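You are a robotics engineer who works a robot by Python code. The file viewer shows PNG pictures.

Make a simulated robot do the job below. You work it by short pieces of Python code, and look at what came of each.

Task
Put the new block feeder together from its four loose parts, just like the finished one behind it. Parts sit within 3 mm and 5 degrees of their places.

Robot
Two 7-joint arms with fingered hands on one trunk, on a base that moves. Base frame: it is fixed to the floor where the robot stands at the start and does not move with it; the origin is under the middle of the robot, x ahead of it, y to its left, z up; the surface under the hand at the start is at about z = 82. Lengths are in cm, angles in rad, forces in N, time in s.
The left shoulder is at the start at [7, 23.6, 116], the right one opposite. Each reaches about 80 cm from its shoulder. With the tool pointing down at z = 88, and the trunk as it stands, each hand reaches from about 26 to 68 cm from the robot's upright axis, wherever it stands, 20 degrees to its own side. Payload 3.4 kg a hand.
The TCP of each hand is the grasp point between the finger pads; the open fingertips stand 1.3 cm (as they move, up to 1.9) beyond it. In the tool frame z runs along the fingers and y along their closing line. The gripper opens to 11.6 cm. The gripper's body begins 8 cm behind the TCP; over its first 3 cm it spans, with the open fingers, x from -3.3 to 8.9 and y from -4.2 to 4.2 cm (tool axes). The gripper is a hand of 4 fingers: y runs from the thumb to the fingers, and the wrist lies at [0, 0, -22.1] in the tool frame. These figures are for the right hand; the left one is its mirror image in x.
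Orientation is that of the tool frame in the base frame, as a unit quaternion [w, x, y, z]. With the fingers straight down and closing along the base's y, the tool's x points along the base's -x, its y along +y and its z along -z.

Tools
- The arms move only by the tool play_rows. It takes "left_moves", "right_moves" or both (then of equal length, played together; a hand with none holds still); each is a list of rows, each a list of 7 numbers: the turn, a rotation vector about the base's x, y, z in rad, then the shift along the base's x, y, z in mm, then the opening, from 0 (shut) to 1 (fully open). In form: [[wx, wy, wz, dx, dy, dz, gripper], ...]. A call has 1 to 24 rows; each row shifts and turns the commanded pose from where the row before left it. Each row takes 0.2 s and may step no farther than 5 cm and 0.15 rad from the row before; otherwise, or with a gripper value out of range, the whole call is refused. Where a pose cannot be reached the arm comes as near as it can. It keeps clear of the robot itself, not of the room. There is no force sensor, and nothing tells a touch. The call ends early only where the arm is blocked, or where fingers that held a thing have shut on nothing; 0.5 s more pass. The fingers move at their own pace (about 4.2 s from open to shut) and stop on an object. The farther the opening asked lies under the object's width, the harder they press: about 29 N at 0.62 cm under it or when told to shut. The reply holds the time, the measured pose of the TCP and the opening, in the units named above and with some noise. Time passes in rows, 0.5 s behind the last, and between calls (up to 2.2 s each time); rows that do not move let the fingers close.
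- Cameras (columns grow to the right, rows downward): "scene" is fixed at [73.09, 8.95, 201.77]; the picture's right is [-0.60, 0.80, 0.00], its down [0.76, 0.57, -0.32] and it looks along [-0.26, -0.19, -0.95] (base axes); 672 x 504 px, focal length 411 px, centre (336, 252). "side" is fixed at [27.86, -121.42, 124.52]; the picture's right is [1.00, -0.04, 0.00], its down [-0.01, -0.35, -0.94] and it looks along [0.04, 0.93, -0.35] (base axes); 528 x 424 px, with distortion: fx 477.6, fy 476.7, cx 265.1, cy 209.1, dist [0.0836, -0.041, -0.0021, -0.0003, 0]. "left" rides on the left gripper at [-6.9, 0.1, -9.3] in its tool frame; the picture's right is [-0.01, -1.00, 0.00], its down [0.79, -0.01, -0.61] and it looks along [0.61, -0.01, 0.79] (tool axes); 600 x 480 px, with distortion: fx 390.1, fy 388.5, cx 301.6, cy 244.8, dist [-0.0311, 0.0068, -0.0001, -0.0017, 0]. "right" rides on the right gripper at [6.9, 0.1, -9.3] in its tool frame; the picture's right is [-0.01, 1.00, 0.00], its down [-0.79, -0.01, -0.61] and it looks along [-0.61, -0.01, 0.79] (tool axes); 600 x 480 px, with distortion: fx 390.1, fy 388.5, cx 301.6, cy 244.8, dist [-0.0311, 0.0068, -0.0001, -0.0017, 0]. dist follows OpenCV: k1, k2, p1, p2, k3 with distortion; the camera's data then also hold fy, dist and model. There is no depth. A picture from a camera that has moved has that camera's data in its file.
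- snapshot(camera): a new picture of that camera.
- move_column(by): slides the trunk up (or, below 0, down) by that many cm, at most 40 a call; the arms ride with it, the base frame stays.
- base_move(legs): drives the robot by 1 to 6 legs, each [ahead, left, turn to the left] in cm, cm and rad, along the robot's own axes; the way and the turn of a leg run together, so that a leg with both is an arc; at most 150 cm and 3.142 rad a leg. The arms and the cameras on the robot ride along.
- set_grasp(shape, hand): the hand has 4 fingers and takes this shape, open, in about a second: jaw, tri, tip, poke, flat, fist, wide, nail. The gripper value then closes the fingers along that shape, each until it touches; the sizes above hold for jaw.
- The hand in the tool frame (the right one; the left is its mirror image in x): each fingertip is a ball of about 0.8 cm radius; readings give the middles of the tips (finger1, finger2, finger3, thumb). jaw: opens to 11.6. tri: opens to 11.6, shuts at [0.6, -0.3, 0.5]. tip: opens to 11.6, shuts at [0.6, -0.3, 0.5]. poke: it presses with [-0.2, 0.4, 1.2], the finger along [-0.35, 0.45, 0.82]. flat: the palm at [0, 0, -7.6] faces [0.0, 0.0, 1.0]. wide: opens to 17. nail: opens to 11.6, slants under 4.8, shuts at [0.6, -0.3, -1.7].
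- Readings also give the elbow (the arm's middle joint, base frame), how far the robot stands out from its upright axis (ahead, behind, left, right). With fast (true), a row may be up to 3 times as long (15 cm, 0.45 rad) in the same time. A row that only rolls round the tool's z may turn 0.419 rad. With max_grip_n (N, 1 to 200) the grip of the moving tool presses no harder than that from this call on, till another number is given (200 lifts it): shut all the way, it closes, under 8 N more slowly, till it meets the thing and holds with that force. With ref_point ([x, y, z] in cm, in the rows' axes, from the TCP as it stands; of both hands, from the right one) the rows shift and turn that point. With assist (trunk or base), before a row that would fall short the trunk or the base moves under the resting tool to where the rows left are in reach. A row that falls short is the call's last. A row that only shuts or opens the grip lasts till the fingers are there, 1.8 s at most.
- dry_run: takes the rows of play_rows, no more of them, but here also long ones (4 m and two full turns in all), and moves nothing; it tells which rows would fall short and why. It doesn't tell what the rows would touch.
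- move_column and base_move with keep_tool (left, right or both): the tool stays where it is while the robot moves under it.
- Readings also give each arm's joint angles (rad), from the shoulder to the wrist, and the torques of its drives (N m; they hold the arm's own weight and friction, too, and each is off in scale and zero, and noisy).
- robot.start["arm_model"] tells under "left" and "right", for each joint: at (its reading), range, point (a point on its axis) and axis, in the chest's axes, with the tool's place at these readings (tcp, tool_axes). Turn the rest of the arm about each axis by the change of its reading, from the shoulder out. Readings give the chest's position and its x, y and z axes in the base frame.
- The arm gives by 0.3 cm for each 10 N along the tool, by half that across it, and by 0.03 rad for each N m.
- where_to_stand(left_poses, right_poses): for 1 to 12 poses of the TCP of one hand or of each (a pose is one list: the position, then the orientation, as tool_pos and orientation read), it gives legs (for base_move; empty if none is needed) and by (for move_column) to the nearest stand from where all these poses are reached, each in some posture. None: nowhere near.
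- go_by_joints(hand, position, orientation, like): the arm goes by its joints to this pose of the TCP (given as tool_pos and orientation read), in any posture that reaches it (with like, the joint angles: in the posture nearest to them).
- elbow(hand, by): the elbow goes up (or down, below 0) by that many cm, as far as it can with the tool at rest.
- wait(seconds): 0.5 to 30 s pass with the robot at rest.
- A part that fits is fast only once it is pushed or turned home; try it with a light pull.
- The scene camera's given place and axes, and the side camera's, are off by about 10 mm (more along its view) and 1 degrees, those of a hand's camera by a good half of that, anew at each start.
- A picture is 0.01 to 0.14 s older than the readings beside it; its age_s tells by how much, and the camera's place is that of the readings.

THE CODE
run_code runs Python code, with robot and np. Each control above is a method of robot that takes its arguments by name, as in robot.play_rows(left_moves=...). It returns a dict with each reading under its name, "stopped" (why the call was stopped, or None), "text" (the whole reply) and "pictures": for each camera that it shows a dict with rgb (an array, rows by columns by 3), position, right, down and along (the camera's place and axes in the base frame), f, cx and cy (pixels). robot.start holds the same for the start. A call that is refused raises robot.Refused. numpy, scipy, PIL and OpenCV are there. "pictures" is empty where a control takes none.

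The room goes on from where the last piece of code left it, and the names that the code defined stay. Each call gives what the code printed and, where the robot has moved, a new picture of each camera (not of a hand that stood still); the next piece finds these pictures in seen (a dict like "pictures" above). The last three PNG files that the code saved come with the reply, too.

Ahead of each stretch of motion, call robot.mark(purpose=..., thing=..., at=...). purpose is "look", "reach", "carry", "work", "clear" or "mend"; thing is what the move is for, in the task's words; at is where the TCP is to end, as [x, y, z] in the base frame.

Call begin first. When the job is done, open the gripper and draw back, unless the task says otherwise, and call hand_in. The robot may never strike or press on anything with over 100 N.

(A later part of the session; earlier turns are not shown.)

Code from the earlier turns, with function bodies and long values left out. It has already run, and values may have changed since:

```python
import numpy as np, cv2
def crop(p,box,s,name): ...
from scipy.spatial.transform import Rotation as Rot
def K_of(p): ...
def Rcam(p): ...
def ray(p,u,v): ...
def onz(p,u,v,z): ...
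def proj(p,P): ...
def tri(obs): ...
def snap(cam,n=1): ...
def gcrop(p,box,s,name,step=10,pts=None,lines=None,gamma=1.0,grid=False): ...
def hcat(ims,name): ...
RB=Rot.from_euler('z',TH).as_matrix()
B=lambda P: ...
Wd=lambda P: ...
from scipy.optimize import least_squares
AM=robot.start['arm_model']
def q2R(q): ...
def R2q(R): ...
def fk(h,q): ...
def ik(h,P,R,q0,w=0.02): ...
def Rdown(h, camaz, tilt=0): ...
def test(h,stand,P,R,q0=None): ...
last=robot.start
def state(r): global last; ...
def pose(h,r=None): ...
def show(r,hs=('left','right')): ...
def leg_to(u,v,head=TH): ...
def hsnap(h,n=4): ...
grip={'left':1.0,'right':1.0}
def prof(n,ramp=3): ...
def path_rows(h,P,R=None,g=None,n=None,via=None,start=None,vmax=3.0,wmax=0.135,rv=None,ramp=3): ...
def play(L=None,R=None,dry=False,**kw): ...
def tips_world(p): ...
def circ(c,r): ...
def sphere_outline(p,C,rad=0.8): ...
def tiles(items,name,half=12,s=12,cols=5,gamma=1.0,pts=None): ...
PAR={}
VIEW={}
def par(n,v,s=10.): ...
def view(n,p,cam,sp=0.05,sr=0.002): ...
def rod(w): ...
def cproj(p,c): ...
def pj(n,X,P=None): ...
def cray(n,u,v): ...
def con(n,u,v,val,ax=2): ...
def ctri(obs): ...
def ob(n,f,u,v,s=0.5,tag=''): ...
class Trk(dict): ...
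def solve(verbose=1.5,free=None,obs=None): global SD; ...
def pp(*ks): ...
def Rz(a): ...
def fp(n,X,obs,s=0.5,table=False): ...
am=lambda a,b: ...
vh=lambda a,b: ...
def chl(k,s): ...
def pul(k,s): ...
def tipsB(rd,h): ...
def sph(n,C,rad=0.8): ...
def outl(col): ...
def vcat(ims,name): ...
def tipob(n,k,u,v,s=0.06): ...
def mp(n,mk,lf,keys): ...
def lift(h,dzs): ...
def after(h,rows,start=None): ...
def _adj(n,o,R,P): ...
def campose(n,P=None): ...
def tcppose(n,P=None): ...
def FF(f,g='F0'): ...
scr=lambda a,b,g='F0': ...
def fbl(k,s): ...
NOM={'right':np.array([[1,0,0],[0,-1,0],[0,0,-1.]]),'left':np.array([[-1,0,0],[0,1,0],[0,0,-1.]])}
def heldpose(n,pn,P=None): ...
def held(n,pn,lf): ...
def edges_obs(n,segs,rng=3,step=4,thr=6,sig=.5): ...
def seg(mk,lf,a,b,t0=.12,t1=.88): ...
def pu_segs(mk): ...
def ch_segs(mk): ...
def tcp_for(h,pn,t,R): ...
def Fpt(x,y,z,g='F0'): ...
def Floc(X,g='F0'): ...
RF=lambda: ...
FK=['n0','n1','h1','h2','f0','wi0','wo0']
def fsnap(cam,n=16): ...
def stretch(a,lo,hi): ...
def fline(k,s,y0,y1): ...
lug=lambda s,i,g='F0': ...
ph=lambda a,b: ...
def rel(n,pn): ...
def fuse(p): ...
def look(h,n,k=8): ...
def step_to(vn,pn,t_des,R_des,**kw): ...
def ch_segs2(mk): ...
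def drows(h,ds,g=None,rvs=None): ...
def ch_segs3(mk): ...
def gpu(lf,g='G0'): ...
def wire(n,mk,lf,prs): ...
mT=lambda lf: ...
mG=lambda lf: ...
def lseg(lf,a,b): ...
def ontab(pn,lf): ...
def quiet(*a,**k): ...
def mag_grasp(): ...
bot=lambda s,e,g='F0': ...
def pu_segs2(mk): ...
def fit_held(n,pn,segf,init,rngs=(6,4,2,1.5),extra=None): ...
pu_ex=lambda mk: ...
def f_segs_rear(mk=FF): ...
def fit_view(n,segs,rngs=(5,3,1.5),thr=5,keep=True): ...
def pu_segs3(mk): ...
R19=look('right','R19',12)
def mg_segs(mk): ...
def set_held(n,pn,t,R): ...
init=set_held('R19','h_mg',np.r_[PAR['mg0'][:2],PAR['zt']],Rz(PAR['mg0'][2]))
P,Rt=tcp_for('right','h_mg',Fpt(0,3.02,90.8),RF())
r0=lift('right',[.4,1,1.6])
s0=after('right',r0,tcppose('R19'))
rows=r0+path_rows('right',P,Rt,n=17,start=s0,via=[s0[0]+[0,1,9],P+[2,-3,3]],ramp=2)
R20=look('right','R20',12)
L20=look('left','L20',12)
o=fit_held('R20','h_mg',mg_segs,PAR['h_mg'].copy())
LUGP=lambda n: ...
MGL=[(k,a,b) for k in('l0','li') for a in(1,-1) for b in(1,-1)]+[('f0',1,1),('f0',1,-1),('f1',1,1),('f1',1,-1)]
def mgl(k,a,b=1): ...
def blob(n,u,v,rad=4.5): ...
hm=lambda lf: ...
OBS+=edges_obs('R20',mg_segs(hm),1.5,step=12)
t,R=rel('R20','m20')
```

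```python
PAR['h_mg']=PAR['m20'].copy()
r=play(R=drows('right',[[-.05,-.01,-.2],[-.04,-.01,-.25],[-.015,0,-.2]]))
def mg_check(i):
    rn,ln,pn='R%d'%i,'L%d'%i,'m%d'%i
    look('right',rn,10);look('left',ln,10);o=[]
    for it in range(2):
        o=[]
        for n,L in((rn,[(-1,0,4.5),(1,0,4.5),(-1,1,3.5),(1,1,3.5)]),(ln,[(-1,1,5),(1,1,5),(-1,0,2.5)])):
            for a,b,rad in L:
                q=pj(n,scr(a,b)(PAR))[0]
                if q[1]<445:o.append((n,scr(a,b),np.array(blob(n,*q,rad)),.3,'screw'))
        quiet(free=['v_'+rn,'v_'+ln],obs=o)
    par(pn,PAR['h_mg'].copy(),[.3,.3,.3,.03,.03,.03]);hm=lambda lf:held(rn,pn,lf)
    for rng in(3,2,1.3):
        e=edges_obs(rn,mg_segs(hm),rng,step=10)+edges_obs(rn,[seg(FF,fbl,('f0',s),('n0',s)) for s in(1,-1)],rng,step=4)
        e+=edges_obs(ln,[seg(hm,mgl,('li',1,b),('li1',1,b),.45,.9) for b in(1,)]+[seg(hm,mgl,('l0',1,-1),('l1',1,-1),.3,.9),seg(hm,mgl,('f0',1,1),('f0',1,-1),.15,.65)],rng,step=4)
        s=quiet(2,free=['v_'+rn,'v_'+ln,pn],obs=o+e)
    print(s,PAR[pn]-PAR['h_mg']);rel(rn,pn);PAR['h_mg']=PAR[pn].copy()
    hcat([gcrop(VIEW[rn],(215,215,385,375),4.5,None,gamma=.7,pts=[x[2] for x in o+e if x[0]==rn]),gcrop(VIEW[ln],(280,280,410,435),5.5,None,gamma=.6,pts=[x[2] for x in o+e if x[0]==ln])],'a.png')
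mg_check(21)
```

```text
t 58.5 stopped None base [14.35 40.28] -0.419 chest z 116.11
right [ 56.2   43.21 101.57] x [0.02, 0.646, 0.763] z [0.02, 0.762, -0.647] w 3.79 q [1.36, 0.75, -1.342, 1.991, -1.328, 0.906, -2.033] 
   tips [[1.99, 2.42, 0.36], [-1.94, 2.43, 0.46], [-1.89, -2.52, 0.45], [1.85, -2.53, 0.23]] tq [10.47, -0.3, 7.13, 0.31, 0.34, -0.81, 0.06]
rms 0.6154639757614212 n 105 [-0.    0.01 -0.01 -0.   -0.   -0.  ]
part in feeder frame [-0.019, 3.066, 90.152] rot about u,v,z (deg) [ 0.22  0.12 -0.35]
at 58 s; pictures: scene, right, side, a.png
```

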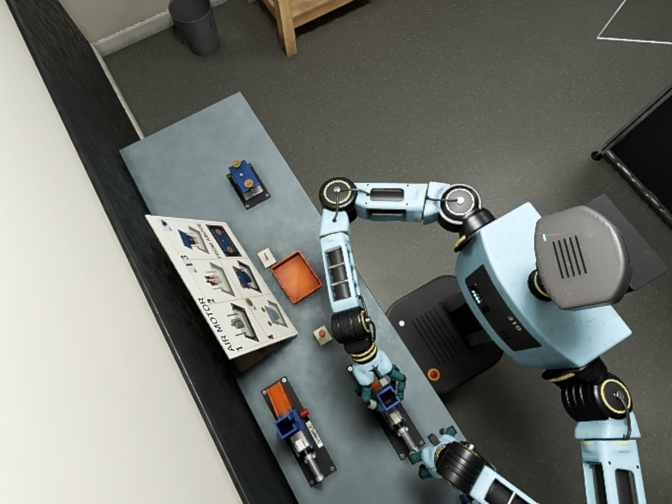

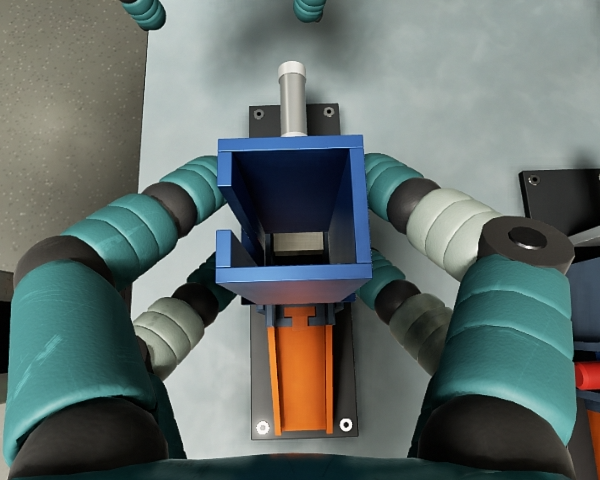

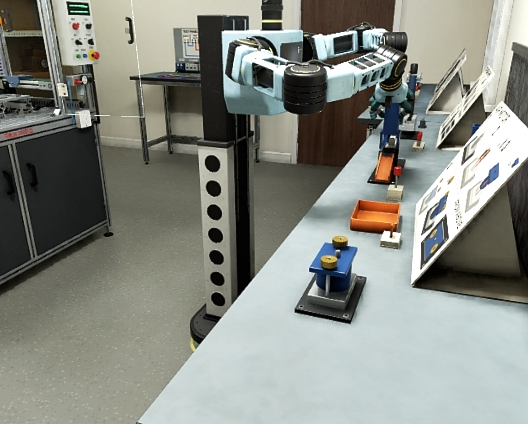

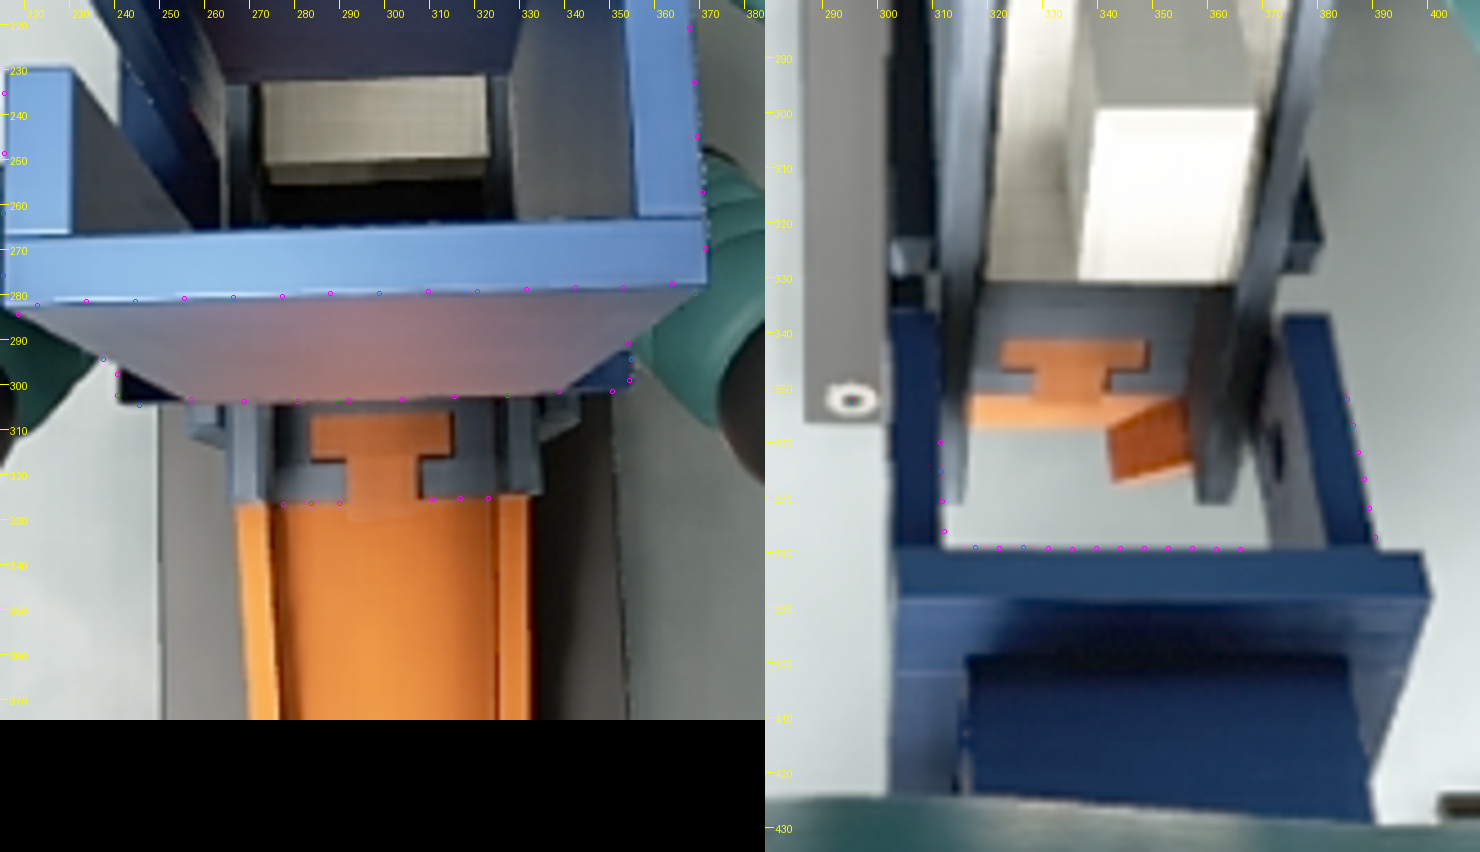

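```python
robot.mark(purpose='work',thing='magazine',at=Wd([56.2,43.15,97]).tolist())
r=play(R=drows('right',[[.015,-.05,-.15],[0,0,-.2],[0,0,-.25],[0,0,-.25],[0,0,-.2]]))
mg_check(22)
```

```text
t 59.8 stopped None base [14.35 40.28] -0.419 chest z 116.11
right [ 56.24  43.26 100.54] x [0.02, 0.648, 0.762] z [0.019, 0.761, -0.648] w 3.78 q [1.34, 0.75, -1.354, 1.993, -1.346, 0.89, -2.042] 
   tips [[1.99, 2.42, 0.36], [-1.94, 2.43, 0.46], [-1.89, -2.52, 0.45], [1.83, -2.58, 0.28]] tq [10.32, 0.54, 7.07, 0.85, 0.29, -0.95, 0.11]
rms 0.5073304747887374 n 104 [-0.02 -0.02  0.04 -0.    0.    0.  ]
part in feeder frame [-0.024, 3.041, 89.091] rot about u,v,z (deg) [-0.08  0.08 -0.22]
at 60 s; pictures: scene, right, side, a.png
```

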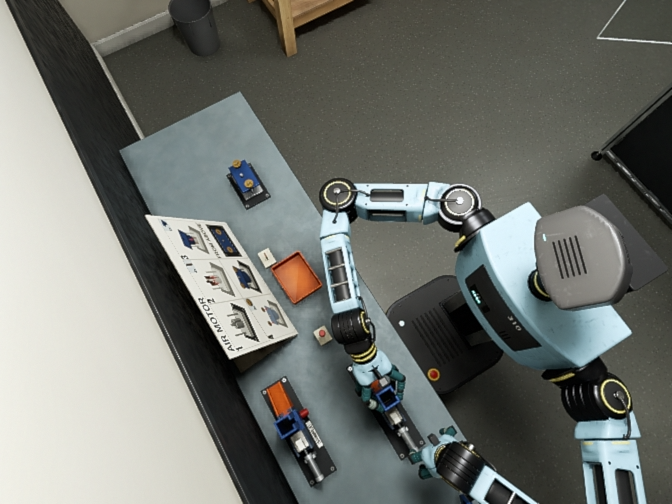

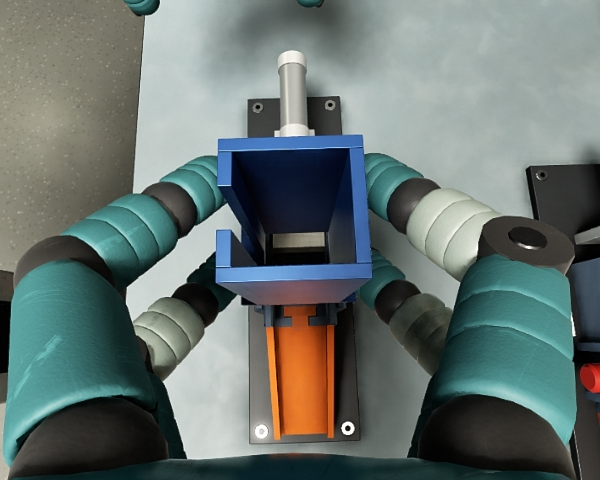

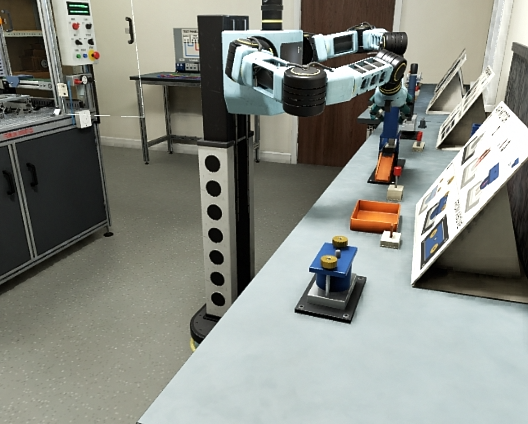

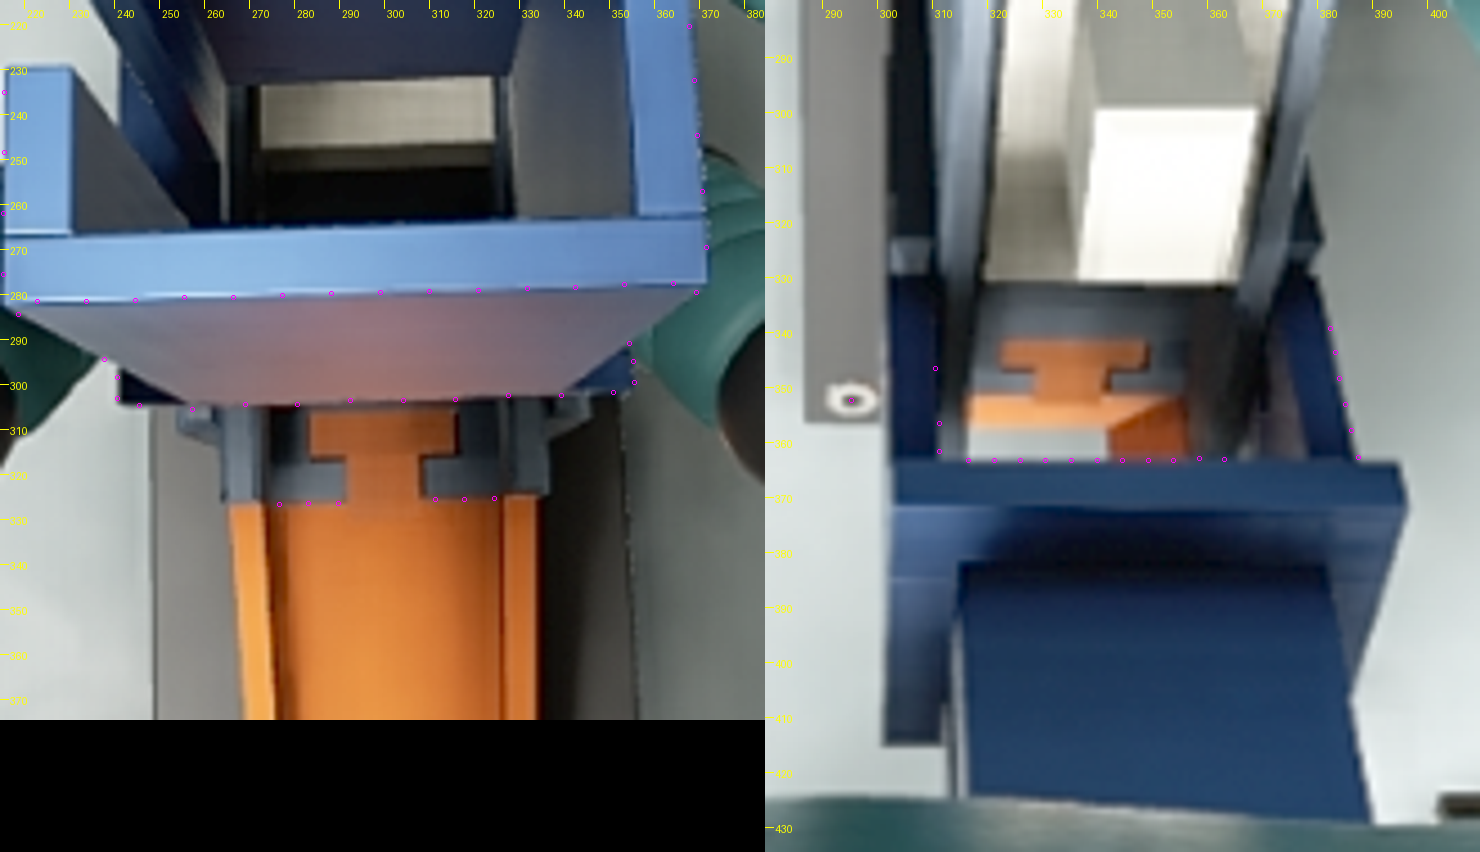

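```python
r=play(R=drows('right',[[.01,-.03,-.25],[0,-.02,-.45]]+[[0,0,-d] for d in(.55,.55,.55,.5,.4,.25,.13)]))
mg_check(23)
```

```text
t 61.8 stopped None base [14.35 40.28] -0.419 chest z 116.12
right [56.16 43.1  97.06] x [0.018, 0.643, 0.766] z [0.021, 0.765, -0.643] w 3.78 q [1.271, 0.757, -1.388, 1.983, -1.391, 0.84, -2.091] 
   tips [[1.99, 2.42, 0.36], [-1.94, 2.43, 0.46], [-1.89, -2.52, 0.45], [1.89, -2.49, 0.25]] tq [8.55, 1.45, 4.75, 1.09, 0.07, 0.15, 0.14]
rms 0.5664859514094215 n 88 [ 0.04 -0.03 -0.02 -0.   -0.    0.  ]
part in feeder frame [0.016, 2.979, 85.658] rot about u,v,z (deg) [ 0.34 -0.07 -0.29]
at 62 s; pictures: scene, right, side, a.png
```

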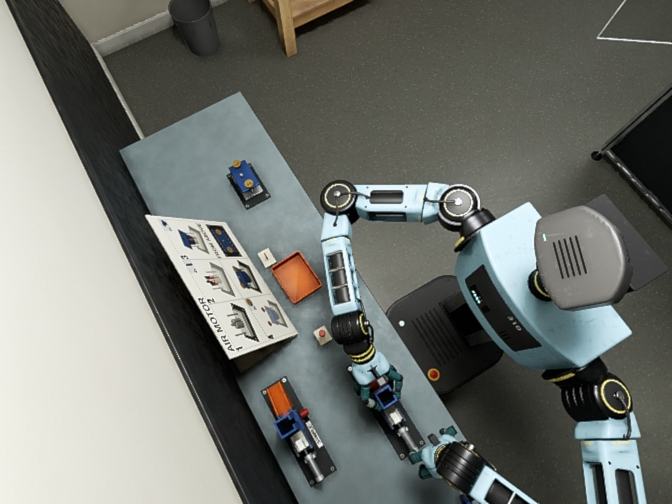

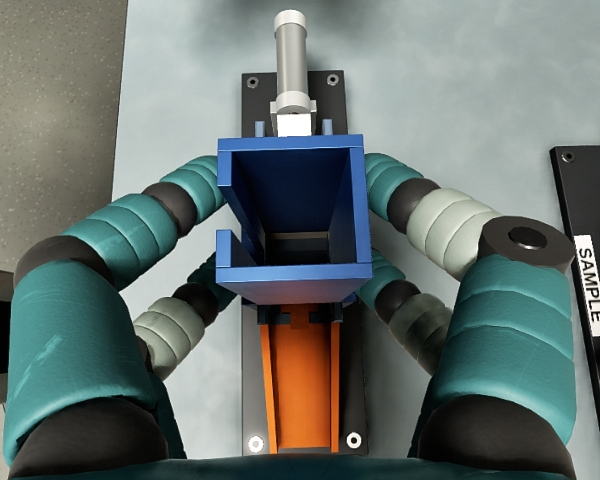

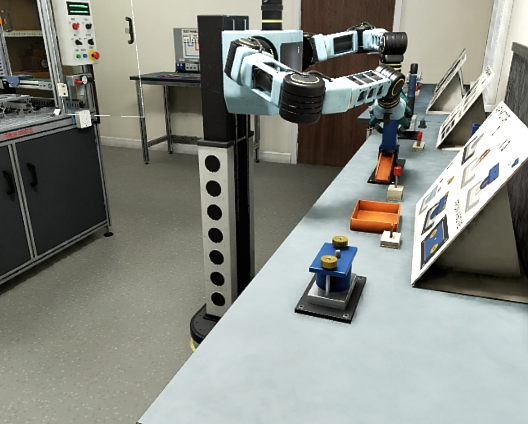

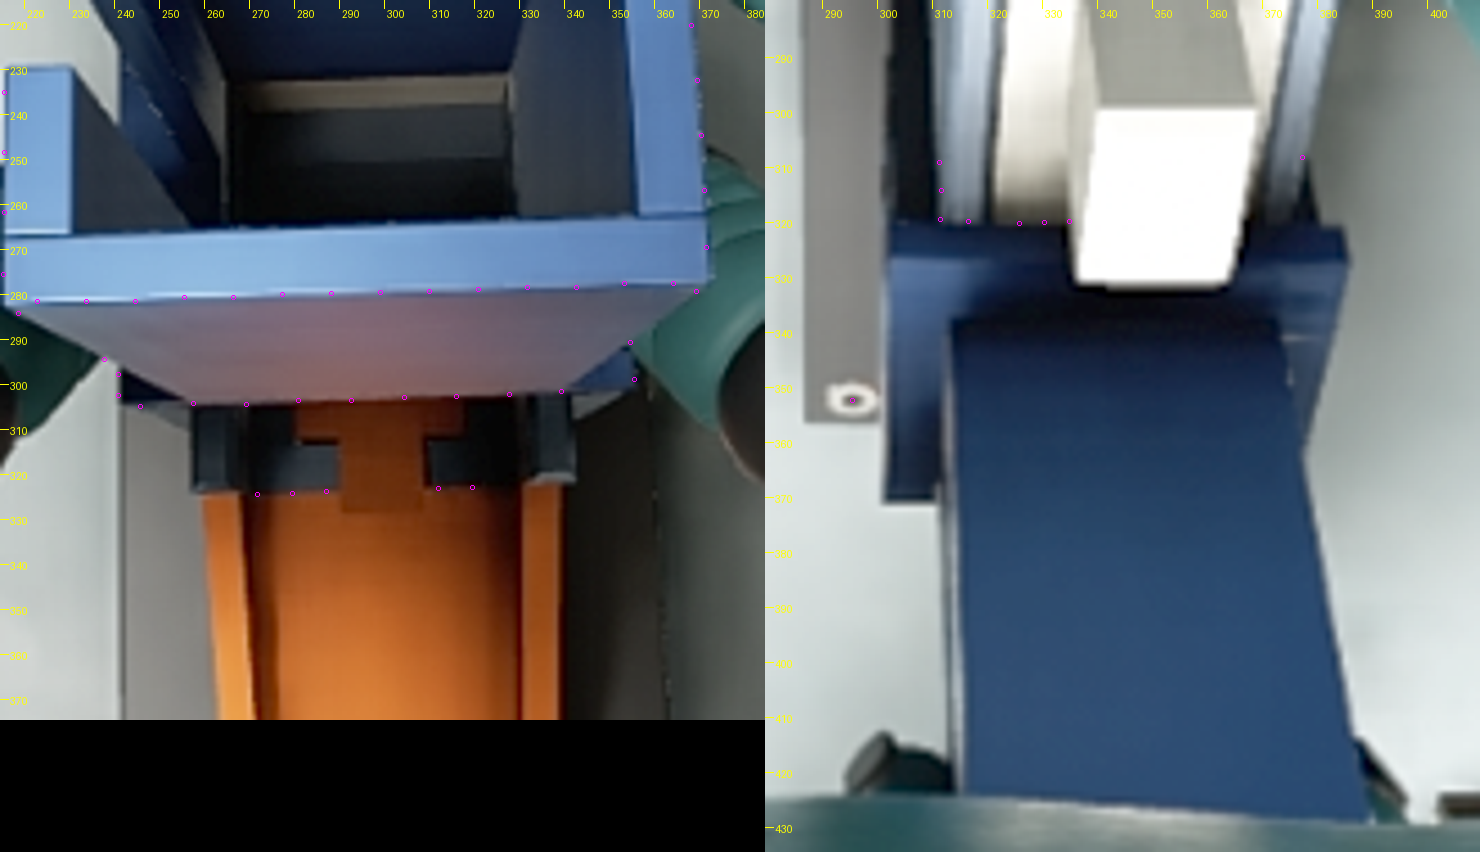

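```python
X,e=ctri([('R12',274.7,295.2),('sd',397.3,167.3),('sc',321.5,332.5),('R13',347.4,349.8)]);print('pin top',X,e);PINTOP=X
hole=Fpt(-2.75,3.0,86.62);print(hole)
cp=np.array(last['chest position']);ca=np.array(last['chest axes']).T
def ikB(h,P,R,q0): return ik(h,ca.T@(Wd(P)-cp),ca.T@RB@R,np.array(q0))
def sim(h,q,poses,N=12):
    out=[]
    for (p0,R0_),(p1,R1_) in zip(poses[:-1],poses[1:]):
        rv=Rot.from_matrix(R1_@R0_.T).as_rotvec();em=0
        for t in np.linspace(0,1,N+1)[1:]:
            q,e=ikB(h,p0+(p1-p0)*t,rod(rv*t)@R0_,q);em=max(em,e)
        print('   ',q,'err',round(em,2),'turn',round(np.degrees(np.linalg.norm(rv))),'elbow',B(cp+ca@fk(h,q)[2][3]))
    return q
CT=np.array([-1.88,0,0.4]);beta=66
for psi in(90,45,0):
    Rp=Rdown('right',psi,-beta);Pp=PINTOP-[0,0,.95]-Rp@CT
    for phi in(0,25,-25):
        Ri=rod([np.radians(phi),0,0])@Rdown('right',180,90-beta);Pi=hole-[8.5,0,0]-Ri@CT
        print(psi,phi);L=[pose('right'),(Pp,Rp),(Pp+[0,0,5],Rp)]
        if psi<60:L+=[(np.array([50,30,96.]),Rdown('right',-70,-25))]
        sim('right',last['right_joint angles'],L+[(Pi,Ri),(Pi+[7.3,0,0],Ri)],N=6)
```

```text
pin top [60.92 21.32 90.4 ] [[0.1, -0.6], [-0.1, -0.1], [-0.0, -0.0], [0.4, -0.3]]
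[53.35 43.46 86.62]
90 0
    [ 0.48  0.85 -0.49  1.5  -1.07  1.39 -3.  ] err 0.0 turn 16 elbow [ 30.77  -3.03 100.49]
    [ 0.53  0.9  -0.46  1.58 -1.03  1.4  -2.88] err 0.0 turn 0 elbow [ 31.11  -3.92 101.95]
    [ 1.    0.15 -1.62  2.21 -2.52  1.94 -2.86] err 0.0 turn 120 elbow [ 43.41  14.96 101.17]
    [ 1.11  0.21 -1.57  2.05 -2.43  1.76 -3.  ] err 0.0 turn 0 elbow [ 44.88  13.28 104.1 ]
90 25
    [ 0.48  0.85 -0.49  1.5  -1.07  1.39 -3.  ] err 0.0 turn 16 elbow [ 30.77  -3.03 100.49]
    [ 0.53  0.9  -0.46  1.58 -1.03  1.4  -2.88] err 0.0 turn 0 elbow [ 31.11  -3.92 101.95]
    [ 0.89  0.51 -1.61  2.44 -2.76  1.47 -2.81] err 0.32 turn 107 elbow [ 39.66   5.44 100.28]
    [ 0.97  0.54 -1.5   2.26 -2.59  1.32 -2.96] err 0.0 turn 0 elbow [ 40.68   4.69 102.23]
90 -25
    [ 0.48  0.85 -0.49  1.5  -1.07  1.39 -3.  ] err 0.0 turn 16 elbow [ 30.77  -3.03 100.49]
    [ 0.53  0.9  -0.46  1.58 -1.03  1.4  -2.88] err 0.0 turn 0 elbow [ 31.11  -3.92 101.95]
    [ 1.34 -0.2  -1.83  1.87 -2.04  2.01 -2.76] err 0.0 turn 135 elbow [ 46.11  24.28 109.34]
    [ 1.4  -0.14 -1.82  1.72 -2.07  1.89 -2.97] err 0.0 turn 0 elbow [ 46.9   22.57 110.97]
45 0
    [ 0.89  1.44 -1.42  2.16 -1.38  0.05 -2.15] err 0.0 turn 46 elbow [ 24.81  -9.83 112.48]
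    [ 0.99  1.51 -1.37  2.25 -1.56  0.15 -1.87] err 0.0 turn 0 elbow [ 23.57 -10.18 114.23]
    [ 1.63  0.39 -1.63  2.08 -1.65  1.93  1.29] err 2.36 turn 120 elbow [ 46.5    8.36 117.7 ]
    [ 0.6   0.18 -1.36  2.21 -2.86  2.01  3.  ] err 2.13 turn 117 elbow [36.36 14.33 93.9 ]
    [ 0.7   0.15 -1.28  2.05 -2.8   1.95  2.94] err 1.46 turn 0 elbow [38.62 15.08 95.62]
45 25
    [ 0.89  1.44 -1.42  2.16 -1.38  0.05 -2.15] err 0.0 turn 46 elbow [ 24.81  -9.83 112.48]
    [ 0.99  1.51 -1.37  2.25 -1.56  0.15 -1.87] err 0.0 turn 0 elbow [ 23.57 -10.18 114.23]
    [ 1.63  0.39 -1.63  2.08 -1.65  1.93  1.29] err 2.36 turn 120 elbow [ 46.5    8.36 117.7 ]
    [ 0.37  0.45 -1.18  2.44 -2.86  1.59  3.  ] err 1.63 turn 128 elbow [30.53  7.08 92.61]
    [ 0.47  0.41 -1.1   2.26 -2.78  1.5   2.95] err 1.09 turn 0 elbow [33.07  7.88 93.53]
45 -25
    [ 0.89  1.44 -1.42  2.16 -1.38  0.05 -2.15] err 0.0 turn 46 elbow [ 24.81  -9.83 112.48]
    [ 0.99  1.51 -1.37  2.25 -1.56  0.15 -1.87] err 0.0 turn 0 elbow [ 23.57 -10.18 114.23]
    [ 1.63  0.39 -1.63  2.08 -1.65  1.93  1.29] err 2.36 turn 120 elbow [ 46.5    8.36 117.7 ]
    [ 0.97 -0.01 -1.6   1.82 -2.53  2.01  3.  ] err 8.26 turn 109 elbow [ 43.    19.24 100.56]
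    [ 1.1  -0.06 -1.6   1.66 -2.44  2.01  3.  ] err 7.5 turn 0 elbow [ 44.78  20.8  103.89]
0 0
    [-0.47 -0.4   0.05  2.39 -2.86  0.78 -2.18] err 3.51 turn 90 elbow [11.9  27.9  92.39]
    [-0.4  -0.4   0.07  2.5  -2.86  0.96 -2.15] err 4.81 turn 0 elbow [13.65 27.77 91.77]
    [ 1.55  0.39 -1.55  2.08 -1.71  2.01  1.28] err 19.34 turn 80 elbow [ 46.53   8.32 115.62]
    [ 0.6   0.18 -1.36  2.21 -2.86  2.01  3.  ] err 2.13 turn 117 elbow [36.36 14.33 93.9 ]
    [ 0.7   0.15 -1.28  2.05 -2.8   1.95  2.94] err 1.46 turn 0 elbow [38.62 15.08 95.62]
0 25
    [-0.47 -0.4   0.05  2.39 -2.86  0.78 -2.18] err 3.51 turn 90 elbow [11.9  27.9  92.39]
    [-0.4  -0.4   0.07  2.5  -2.86  0.96 -2.15] err 4.81 turn 0 elbow [13.65 27.77 91.77]
    [ 1.55  0.39 -1.55  2.08 -1.71  2.01  1.28] err 19.34 turn 80 elbow [ 46.53   8.32 115.62]
    [ 0.37  0.45 -1.18  2.44 -2.86  1.59  3.  ] err 1.63 turn 128 elbow [30.53  7.08 92.61]
    [ 0.47  0.41 -1.1   2.26 -2.78  1.5   2.95] err 1.09 turn 0 elbow [33.07  7.88 93.53]
0 -25
    [-0.47 -0.4   0.05  2.39 -2.86  0.78 -2.18] err 3.51 turn 90 elbow [11.9  27.9  92.39]
    [-0.4  -0.4   0.07  2.5  -2.86  0.96 -2.15] err 4.81 turn 0 elbow [13.65 27.77 91.77]
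    [ 1.55  0.39 -1.55  2.08 -1.71  2.01  1.28] err 19.34 turn 80 elbow [ 46.53   8.32 115.62]
    [ 0.97 -0.01 -1.6   1.82 -2.53  2.01  3.  ] err 8.26 turn 109 elbow [ 43.    19.24 100.56]
    [ 1.1  -0.06 -1.6   1.66 -2.44  2.01  3.  ] err 7.5 turn 0 elbow [ 44.78  20.8  103.89]
at 62 s; pictures: none, as the robot has not moved
```

```python
from scipy.optimize import minimize
def best(h,P,R,q0,off=np.zeros(3)):
    rg=np.array(AM[h]['range']);Pc=ca.T@(Wd(P-off)-cp);Rc=ca.T@RB@R
    def f(q):
        p,r,_=fk(h,q);m=np.minimum(q-rg[:,0],rg[:,1]-q)
        return np.r_[p-Pc,30*Rot.from_matrix(r@Rc.T).as_rotvec(),.15*np.exp(-m/.2)]
    s=least_squares(f,q0);q=s.x;return q,np.minimum(q-rg[:,0],rg[:,1]-q).min(),np.linalg.norm(s.fun[:6]),B(cp+ca@fk(h,q)[2][3])+off
for beta in(60,70):
  for phi in(0,20,40,55):
    Ri=rod([np.radians(phi),0,0])@Rdown('right',180,90-beta)
    for d in(8.5,1.2):
        q,m,e,el=best('right',hole-[d,0,0]-Ri@CT,Ri,np.array([1,.4,-1.6,2.2,-2.5,1.6,-2.8]));print(beta,phi,d,q,round(m,2),round(e,2),el)
for psi in(90,75,60,45):
    Rp=Rdown('right',psi,-66);q,m,e,el=best('right',PINTOP-[0,0,.95]-Rp@CT,Rp,np.array(last['right_joint angles']));print('pick',psi,q,round(m,2),el)
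```

```text
60 0 8.5 [ 1.61 -0.04 -1.98  2.22 -2.19  1.58 -2.38] 0.29 0.0 [ 47.82  19.84 116.13]
60 0 1.2 [ 1.72  0.04 -2.02  2.08 -2.15  1.37 -2.56] 0.43 0.0 [ 47.82  17.61 118.89]
60 20 8.5 [ 1.74  0.09 -2.15  2.41 -2.53  1.29 -2.05] 0.1 0.0 [ 47.76  15.98 119.35]
60 20 1.2 [ 1.69  0.27 -2.1   2.26 -2.5   1.13 -2.34] 0.26 0.0 [ 47.27  11.19 117.98]
60 40 8.5 [ 1.99 -0.07 -2.47  2.49 -3.07  1.14 -1.31] -0.21 0.08 [ 46.33  19.88 125.08]
60 40 1.2 [ 0.9   0.7  -1.59  2.33 -2.9   1.01 -2.74] -0.04 0.01 [ 37.74   1.09 101.95]
60 55 8.5 [-0.09  0.73 -1.01  2.46 -3.12  0.74 -3.17] -0.26 0.12 [19.45  0.61 94.17]
60 55 1.2 [ 0.36  0.76 -1.17  2.3  -2.95  0.69 -2.99] -0.08 0.02 [28.41 -0.24 96.34]
70 0 8.5 [ 1.67  0.03 -1.93  2.19 -2.    1.42 -2.51] 0.32 0.0 [ 47.9   17.82 117.88]
70 0 1.2 [ 1.89  0.02 -2.07  2.02 -1.84  1.13 -2.68] 0.32 0.0 [ 46.98  18.02 123.39]
70 20 8.5 [ 1.64  0.3  -2.02  2.4  -2.37  1.17 -2.36] 0.12 0.0 [ 47.16  10.5  116.75]
70 20 1.2 [ 1.78  0.32 -2.09  2.21 -2.23  0.92 -2.53] 0.31 0.0 [ 46.68   9.81 120.21]
70 40 8.5 [ 0.98  0.75 -1.71  2.48 -2.8   1.01 -2.71] 0.03 0.01 [ 37.85  -0.1  103.56]
70 40 1.2 [ 1.37  0.69 -1.91  2.29 -2.6   0.75 -2.62] 0.23 0.0 [ 42.07   0.96 110.74]
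70 55 8.5 [ 0.47  0.91 -1.37  2.45 -2.88  0.66 -2.94] -0.01 0.01 [28.92 -3.13 99.54]
70 55 1.2 [ 0.95  0.86 -1.63  2.26 -2.71  0.49 -2.8 ] 0.15 0.0 [ 35.87  -2.46 104.45]
pick 90 [ 0.36  0.51 -0.06  1.5  -1.45  1.69 -2.9 ] 0.1 [31.02  3.47 94.73]
pick 75 [ 0.14  0.53  0.04  1.75 -1.51  1.45 -2.74] 0.27 [26.14  2.97 93.26]
pick 60 [-0.06  0.65  0.03  1.97 -1.56  1.08 -2.54] 0.46 [21.35  0.29 94.4 ]
pick 45 [ 1.41  1.43 -1.96  2.16 -2.13 -0.02 -1.37] 0.35 [ 25.77  -9.83 114.09]
at 62 s; pictures: none, as the robot has not moved
```

```python
beta=65
Rp=Rdown('right',78,-beta);Pp=PINTOP-[0,0,.9]-Rp@CT
Ri=rod([np.radians(8),0,0])@Rz(PAR['F0'][2])@Rdown('right',180,90-beta);Pi=hole-[9,0,0]-Ri@CT
print(Pp,Pi)
s0=tcppose('R23')
def longrows(L,g=.3): return [[*map(float,Wd(Rot.from_matrix(b[1]@a[1].T).as_rotvec())),*map(float,Wd(b[0]-a[0])*10),g] for a,b in zip(L[:-1],L[1:])]
play(R=longrows([s0,(Pp+[0,0,5],Rp),(Pp,Rp),(Pp+[0,0,5],Rp),(Pi+[0,-2,6],Ri),(Pi,Ri),(Pi+[8,0,0],Ri)]),dry=True)
grip_save=grip['right'];grip['right']=.46
r0=drows('right',[[0,-.6,.25],[0,-1.3,.3],[0,-1.8,.3],[0,-2,.2]]);s1=after('right',r0,s0)
rows=[[0,0,0,0,0,0,.46]]+r0+path_rows('right',Pp,Rp,0.33,n=16,start=s1,via=[s1[0]+[1,-8,0],Pp+[0,0,9],Pp+[0,0,4]],ramp=2)
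grip['right']=grip_save
print(np.array([(lambda p,R:p+R@CT)(*after('right',rows[:i],s0)) for i in range(1,22)]))
```

```text
[61.01 21.75 91.37] [42.47 43.54 86.19]
every row is in reach
right fingertips at the last pose, as now bent (base frame): [[62.6, 24.6, 85.2], [65.7, 23.1, 86.8], [63.8, 18.6, 86.1], [60.7, 20.1, 84.6]]
[[56.12 42.14 95.35]
 [56.12 41.54 95.6 ]
 [56.12 40.24 95.9 ]
 [56.12 38.44 96.2 ]
 [56.12 36.44 96.4 ]
 [56.21 35.76 96.4 ]
 [56.44 34.4  96.43]
 [56.72 33.06 96.48]
 [57.04 31.72 96.55]
 [57.4  30.39 96.61]
 [57.8  29.08 96.65]
 [58.23 27.77 96.65]
 [58.7  26.47 96.58]
 [59.18 25.2  96.39]
 [59.68 23.97 96.01]
 [60.16 22.86 95.34]
 [60.55 22.01 94.31]
 [60.79 21.53 93.02]
 [60.89 21.34 91.62]
 [60.92 21.31 90.21]
 [60.92 21.32 89.5 ]]
at 62 s; pictures: scene, side
```

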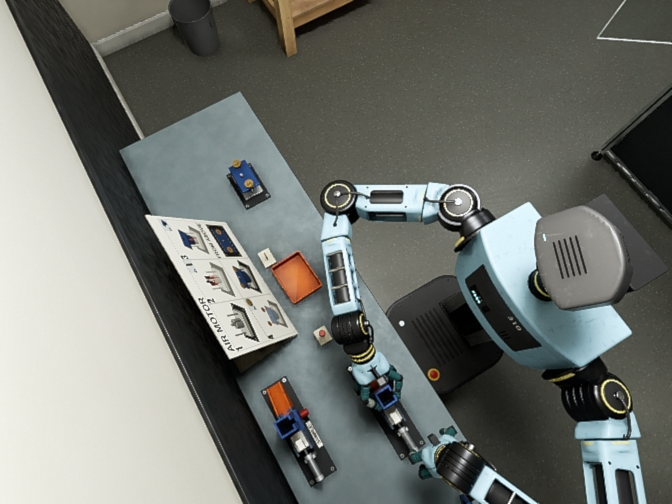

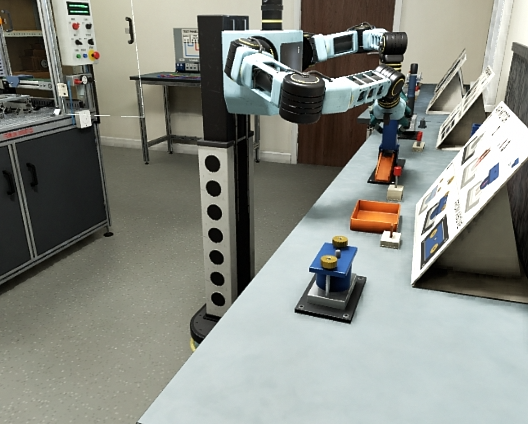

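```python
robot.mark(purpose='clear',thing='magazine',at=Wd(s1[0]).tolist())
r=play(R=rows[:1])
robot.mark(purpose='reach',thing='pin',at=Wd(Pp).tolist())
r=play(R=rows[1:])
R24=look('right','R24',10);L24=look('left','L24',10);print(B(last['right_elbow']))
gcrop(R24,(180,170,420,350),6,'a.png',grid=True,gamma=.8,pts=[pj('R24',PINTOP)[0]]+[pj('R24',ph(a,b)(PAR))[0] for a in(1,-1) for b in(1,-1)],lines=[sph('R24',tcppose('R24')[0]+tcppose('R24')[1]@c) for c in np.array(last['right_fingertips'])])
t,R=tcppose('R24');print(R.T@(PINTOP-[0,0,.9]-t))
```

```text
t 63.0 stopped None base [14.36 40.27] -0.419 chest z 116.11
right [56.1  43.   96.82] x [0.018, 0.647, 0.762] z [0.02, 0.762, -0.647] w 5.31 q [1.269, 0.759, -1.389, 1.984, -1.391, 0.84, -2.093] 
   tips [[1.89, 3.4, 0.44], [-1.91, 3.43, 0.38], [-1.83, -3.31, 0.47], [1.92, -3.47, 0.28]] tq [10.13, 0.31, 6.4, 0.79, 0.24, -0.56, 0.1]
t 68.2 stopped None base [14.35 40.28] -0.419 chest z 116.2
right [61.13 21.69 91.25] x [0.092, 0.411, 0.907] z [0.183, 0.888, -0.421] w 3.77 q [0.59, 1.148, -0.848, 1.71, -0.806, 0.948, -3.007] 
   tips [[1.88, 2.72, 0.53], [-1.89, 2.77, 0.51], [-1.93, -2.75, 0.54], [1.85, -2.73, 0.49]] tq [8.31, 5.62, 5.8, 1.64, 0.51, -0.14, 0.13]
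[ 28.55  -7.6  106.5 ]
[-1.76 -0.18  0.34]
at 68 s; pictures: scene, right, side, a.png
```

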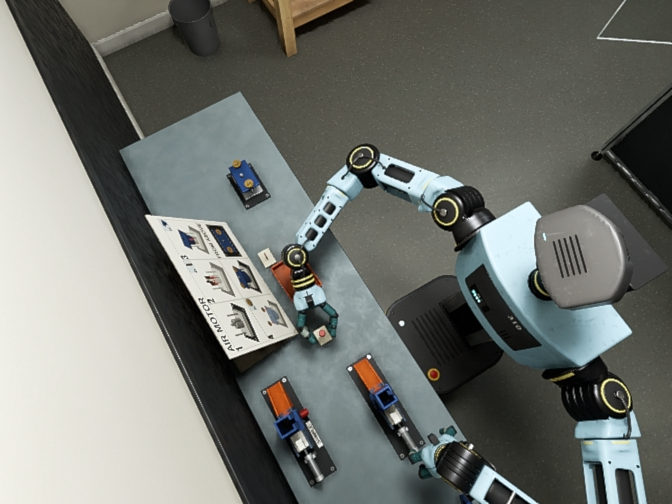

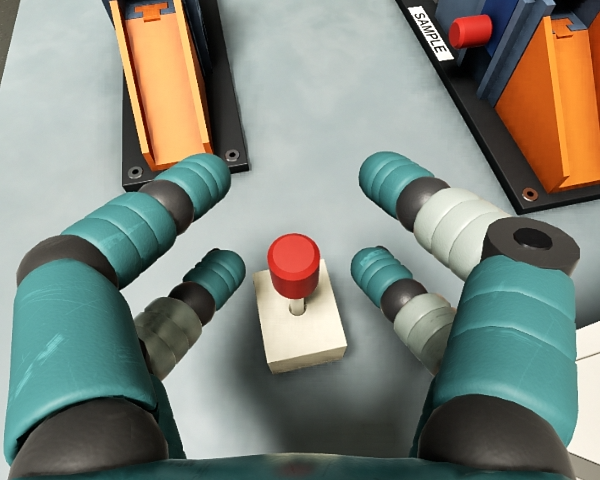

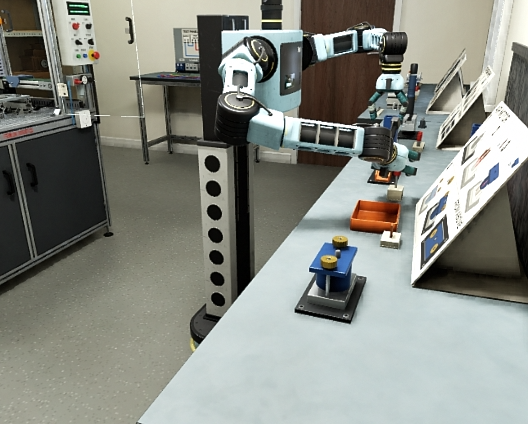

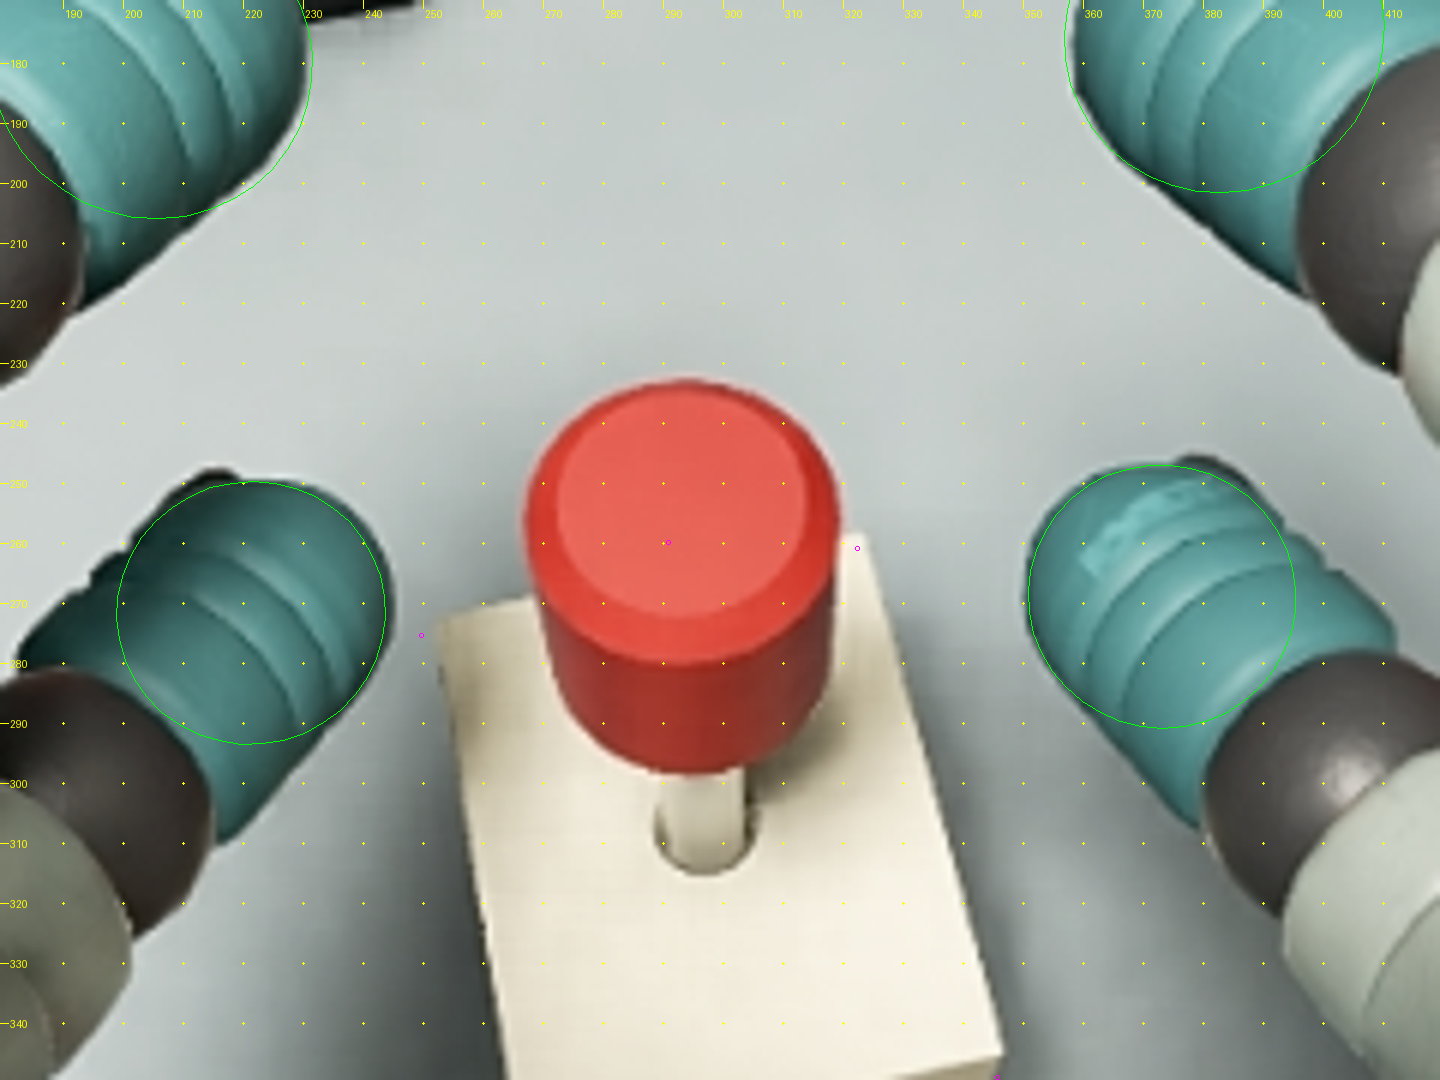

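```python
for a,b,x,y in[(-1,1,252,272.7),(1,1,323.6,258.3),(1,-1,346.6,344.8)]:ob('R24',ph(a,b),x,y,.5,'ph')
for a,b,g in[(-1,0,'F0'),(1,0,'F0'),(-1,0,'G0')]:
    q=pj('R24',scr(a,b,g)(PAR))[0]+[1.5,-2];c=blob('R24',*q,4.5);print(q,np.round(c,1));ob('R24',scr(a,b,g),*c,.3,'screw')
solve(1.6);pp('c_right','v_R24','ph')
t,R=tcppose('R24')
top=con('R24',293,252.8,90.4);hh=con('R24',297,308,PAR['ph'][5]);print(top,hh,'knob dia',np.linalg.norm(con('R24',266.7,256,90.2)-con('R24',319.6,256,90.2)),'shaft dia',np.linalg.norm(con('R24',290,301,85.8)-con('R24',303.7,301,85.8)),'shaft',con('R24',296.9,303,85.5))
k=top+(hh-top)*.9/5.5;print(R.T@(k-t),'want',CT,'move',k-(t+R@CT))
```

```text
[135.   171.98] [134.9 171.3]
[232.   154.97] [231.9 154.3]
[530.43 194.23] [529.7 193.5]
rms 0.7979494048432546 n 517
  res 230 R10 wi0 [206.  244.8] [1.62 0.04]
c_right [0.127, 0.126, -1.115, 0.0, 0.006, 0.008] +- [0.024, 0.026, 0.039, 0.001, 0.001, 0.001]
v_R24 [-0.085, -0.079, -0.014, -0.001, 0.001, 0.0] +- [0.028, 0.041, 0.034, 0.002, 0.001, 0.001]
ph [60.927, 21.376, -0.009, 1.805, 2.205, 84.922] +- [0.029, 0.032, 0.003, 0.008, 0.009, 0.044]
[60.95 21.48 90.4 ] [60.92 21.34 84.92] knob dia 1.826566052073278 shaft dia 0.6087862478078376 shaft [60.94 21.38 85.5 ]
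[-1.65 -0.12  0.54] want [-1.88  0.    0.4 ] move [-0.07  0.24  0.15]
at 68 s; pictures: none, as the robot has not moved
```

```python
d=np.array([-.06,.19,.15])
r=play(R=[drows('right',[d*.5],.30)[0],drows('right',[d*.5],.26)[0],[0,0,0,0,0,0,.085]])
R25=look('right','R25',10)
gcrop(R25,(180,140,420,350),5,'a.png',grid=True,gamma=.8,lines=[sph('R25',tcppose('R25')[0]+tcppose('R25')[1]@c) for c in np.array(last['right_fingertips'])])
```

```text
t 70.0 stopped None base [14.35 40.28] -0.419 chest z 116.2
right [61.05 22.01 91.34] x [0.092, 0.411, 0.907] z [0.183, 0.888, -0.421] w 1.02 q [0.592, 1.152, -0.848, 1.721, -0.808, 0.941, -3.0] 
   tips [[1.89, 1.32, 0.49], [-1.81, 1.48, 0.63], [-1.93, -1.63, 0.57], [1.86, -1.35, 0.46]] tq [7.93, 6.35, 5.72, 1.76, 0.47, -0.05, 0.09]
at 70 s; pictures: scene, right, side, a.png
```

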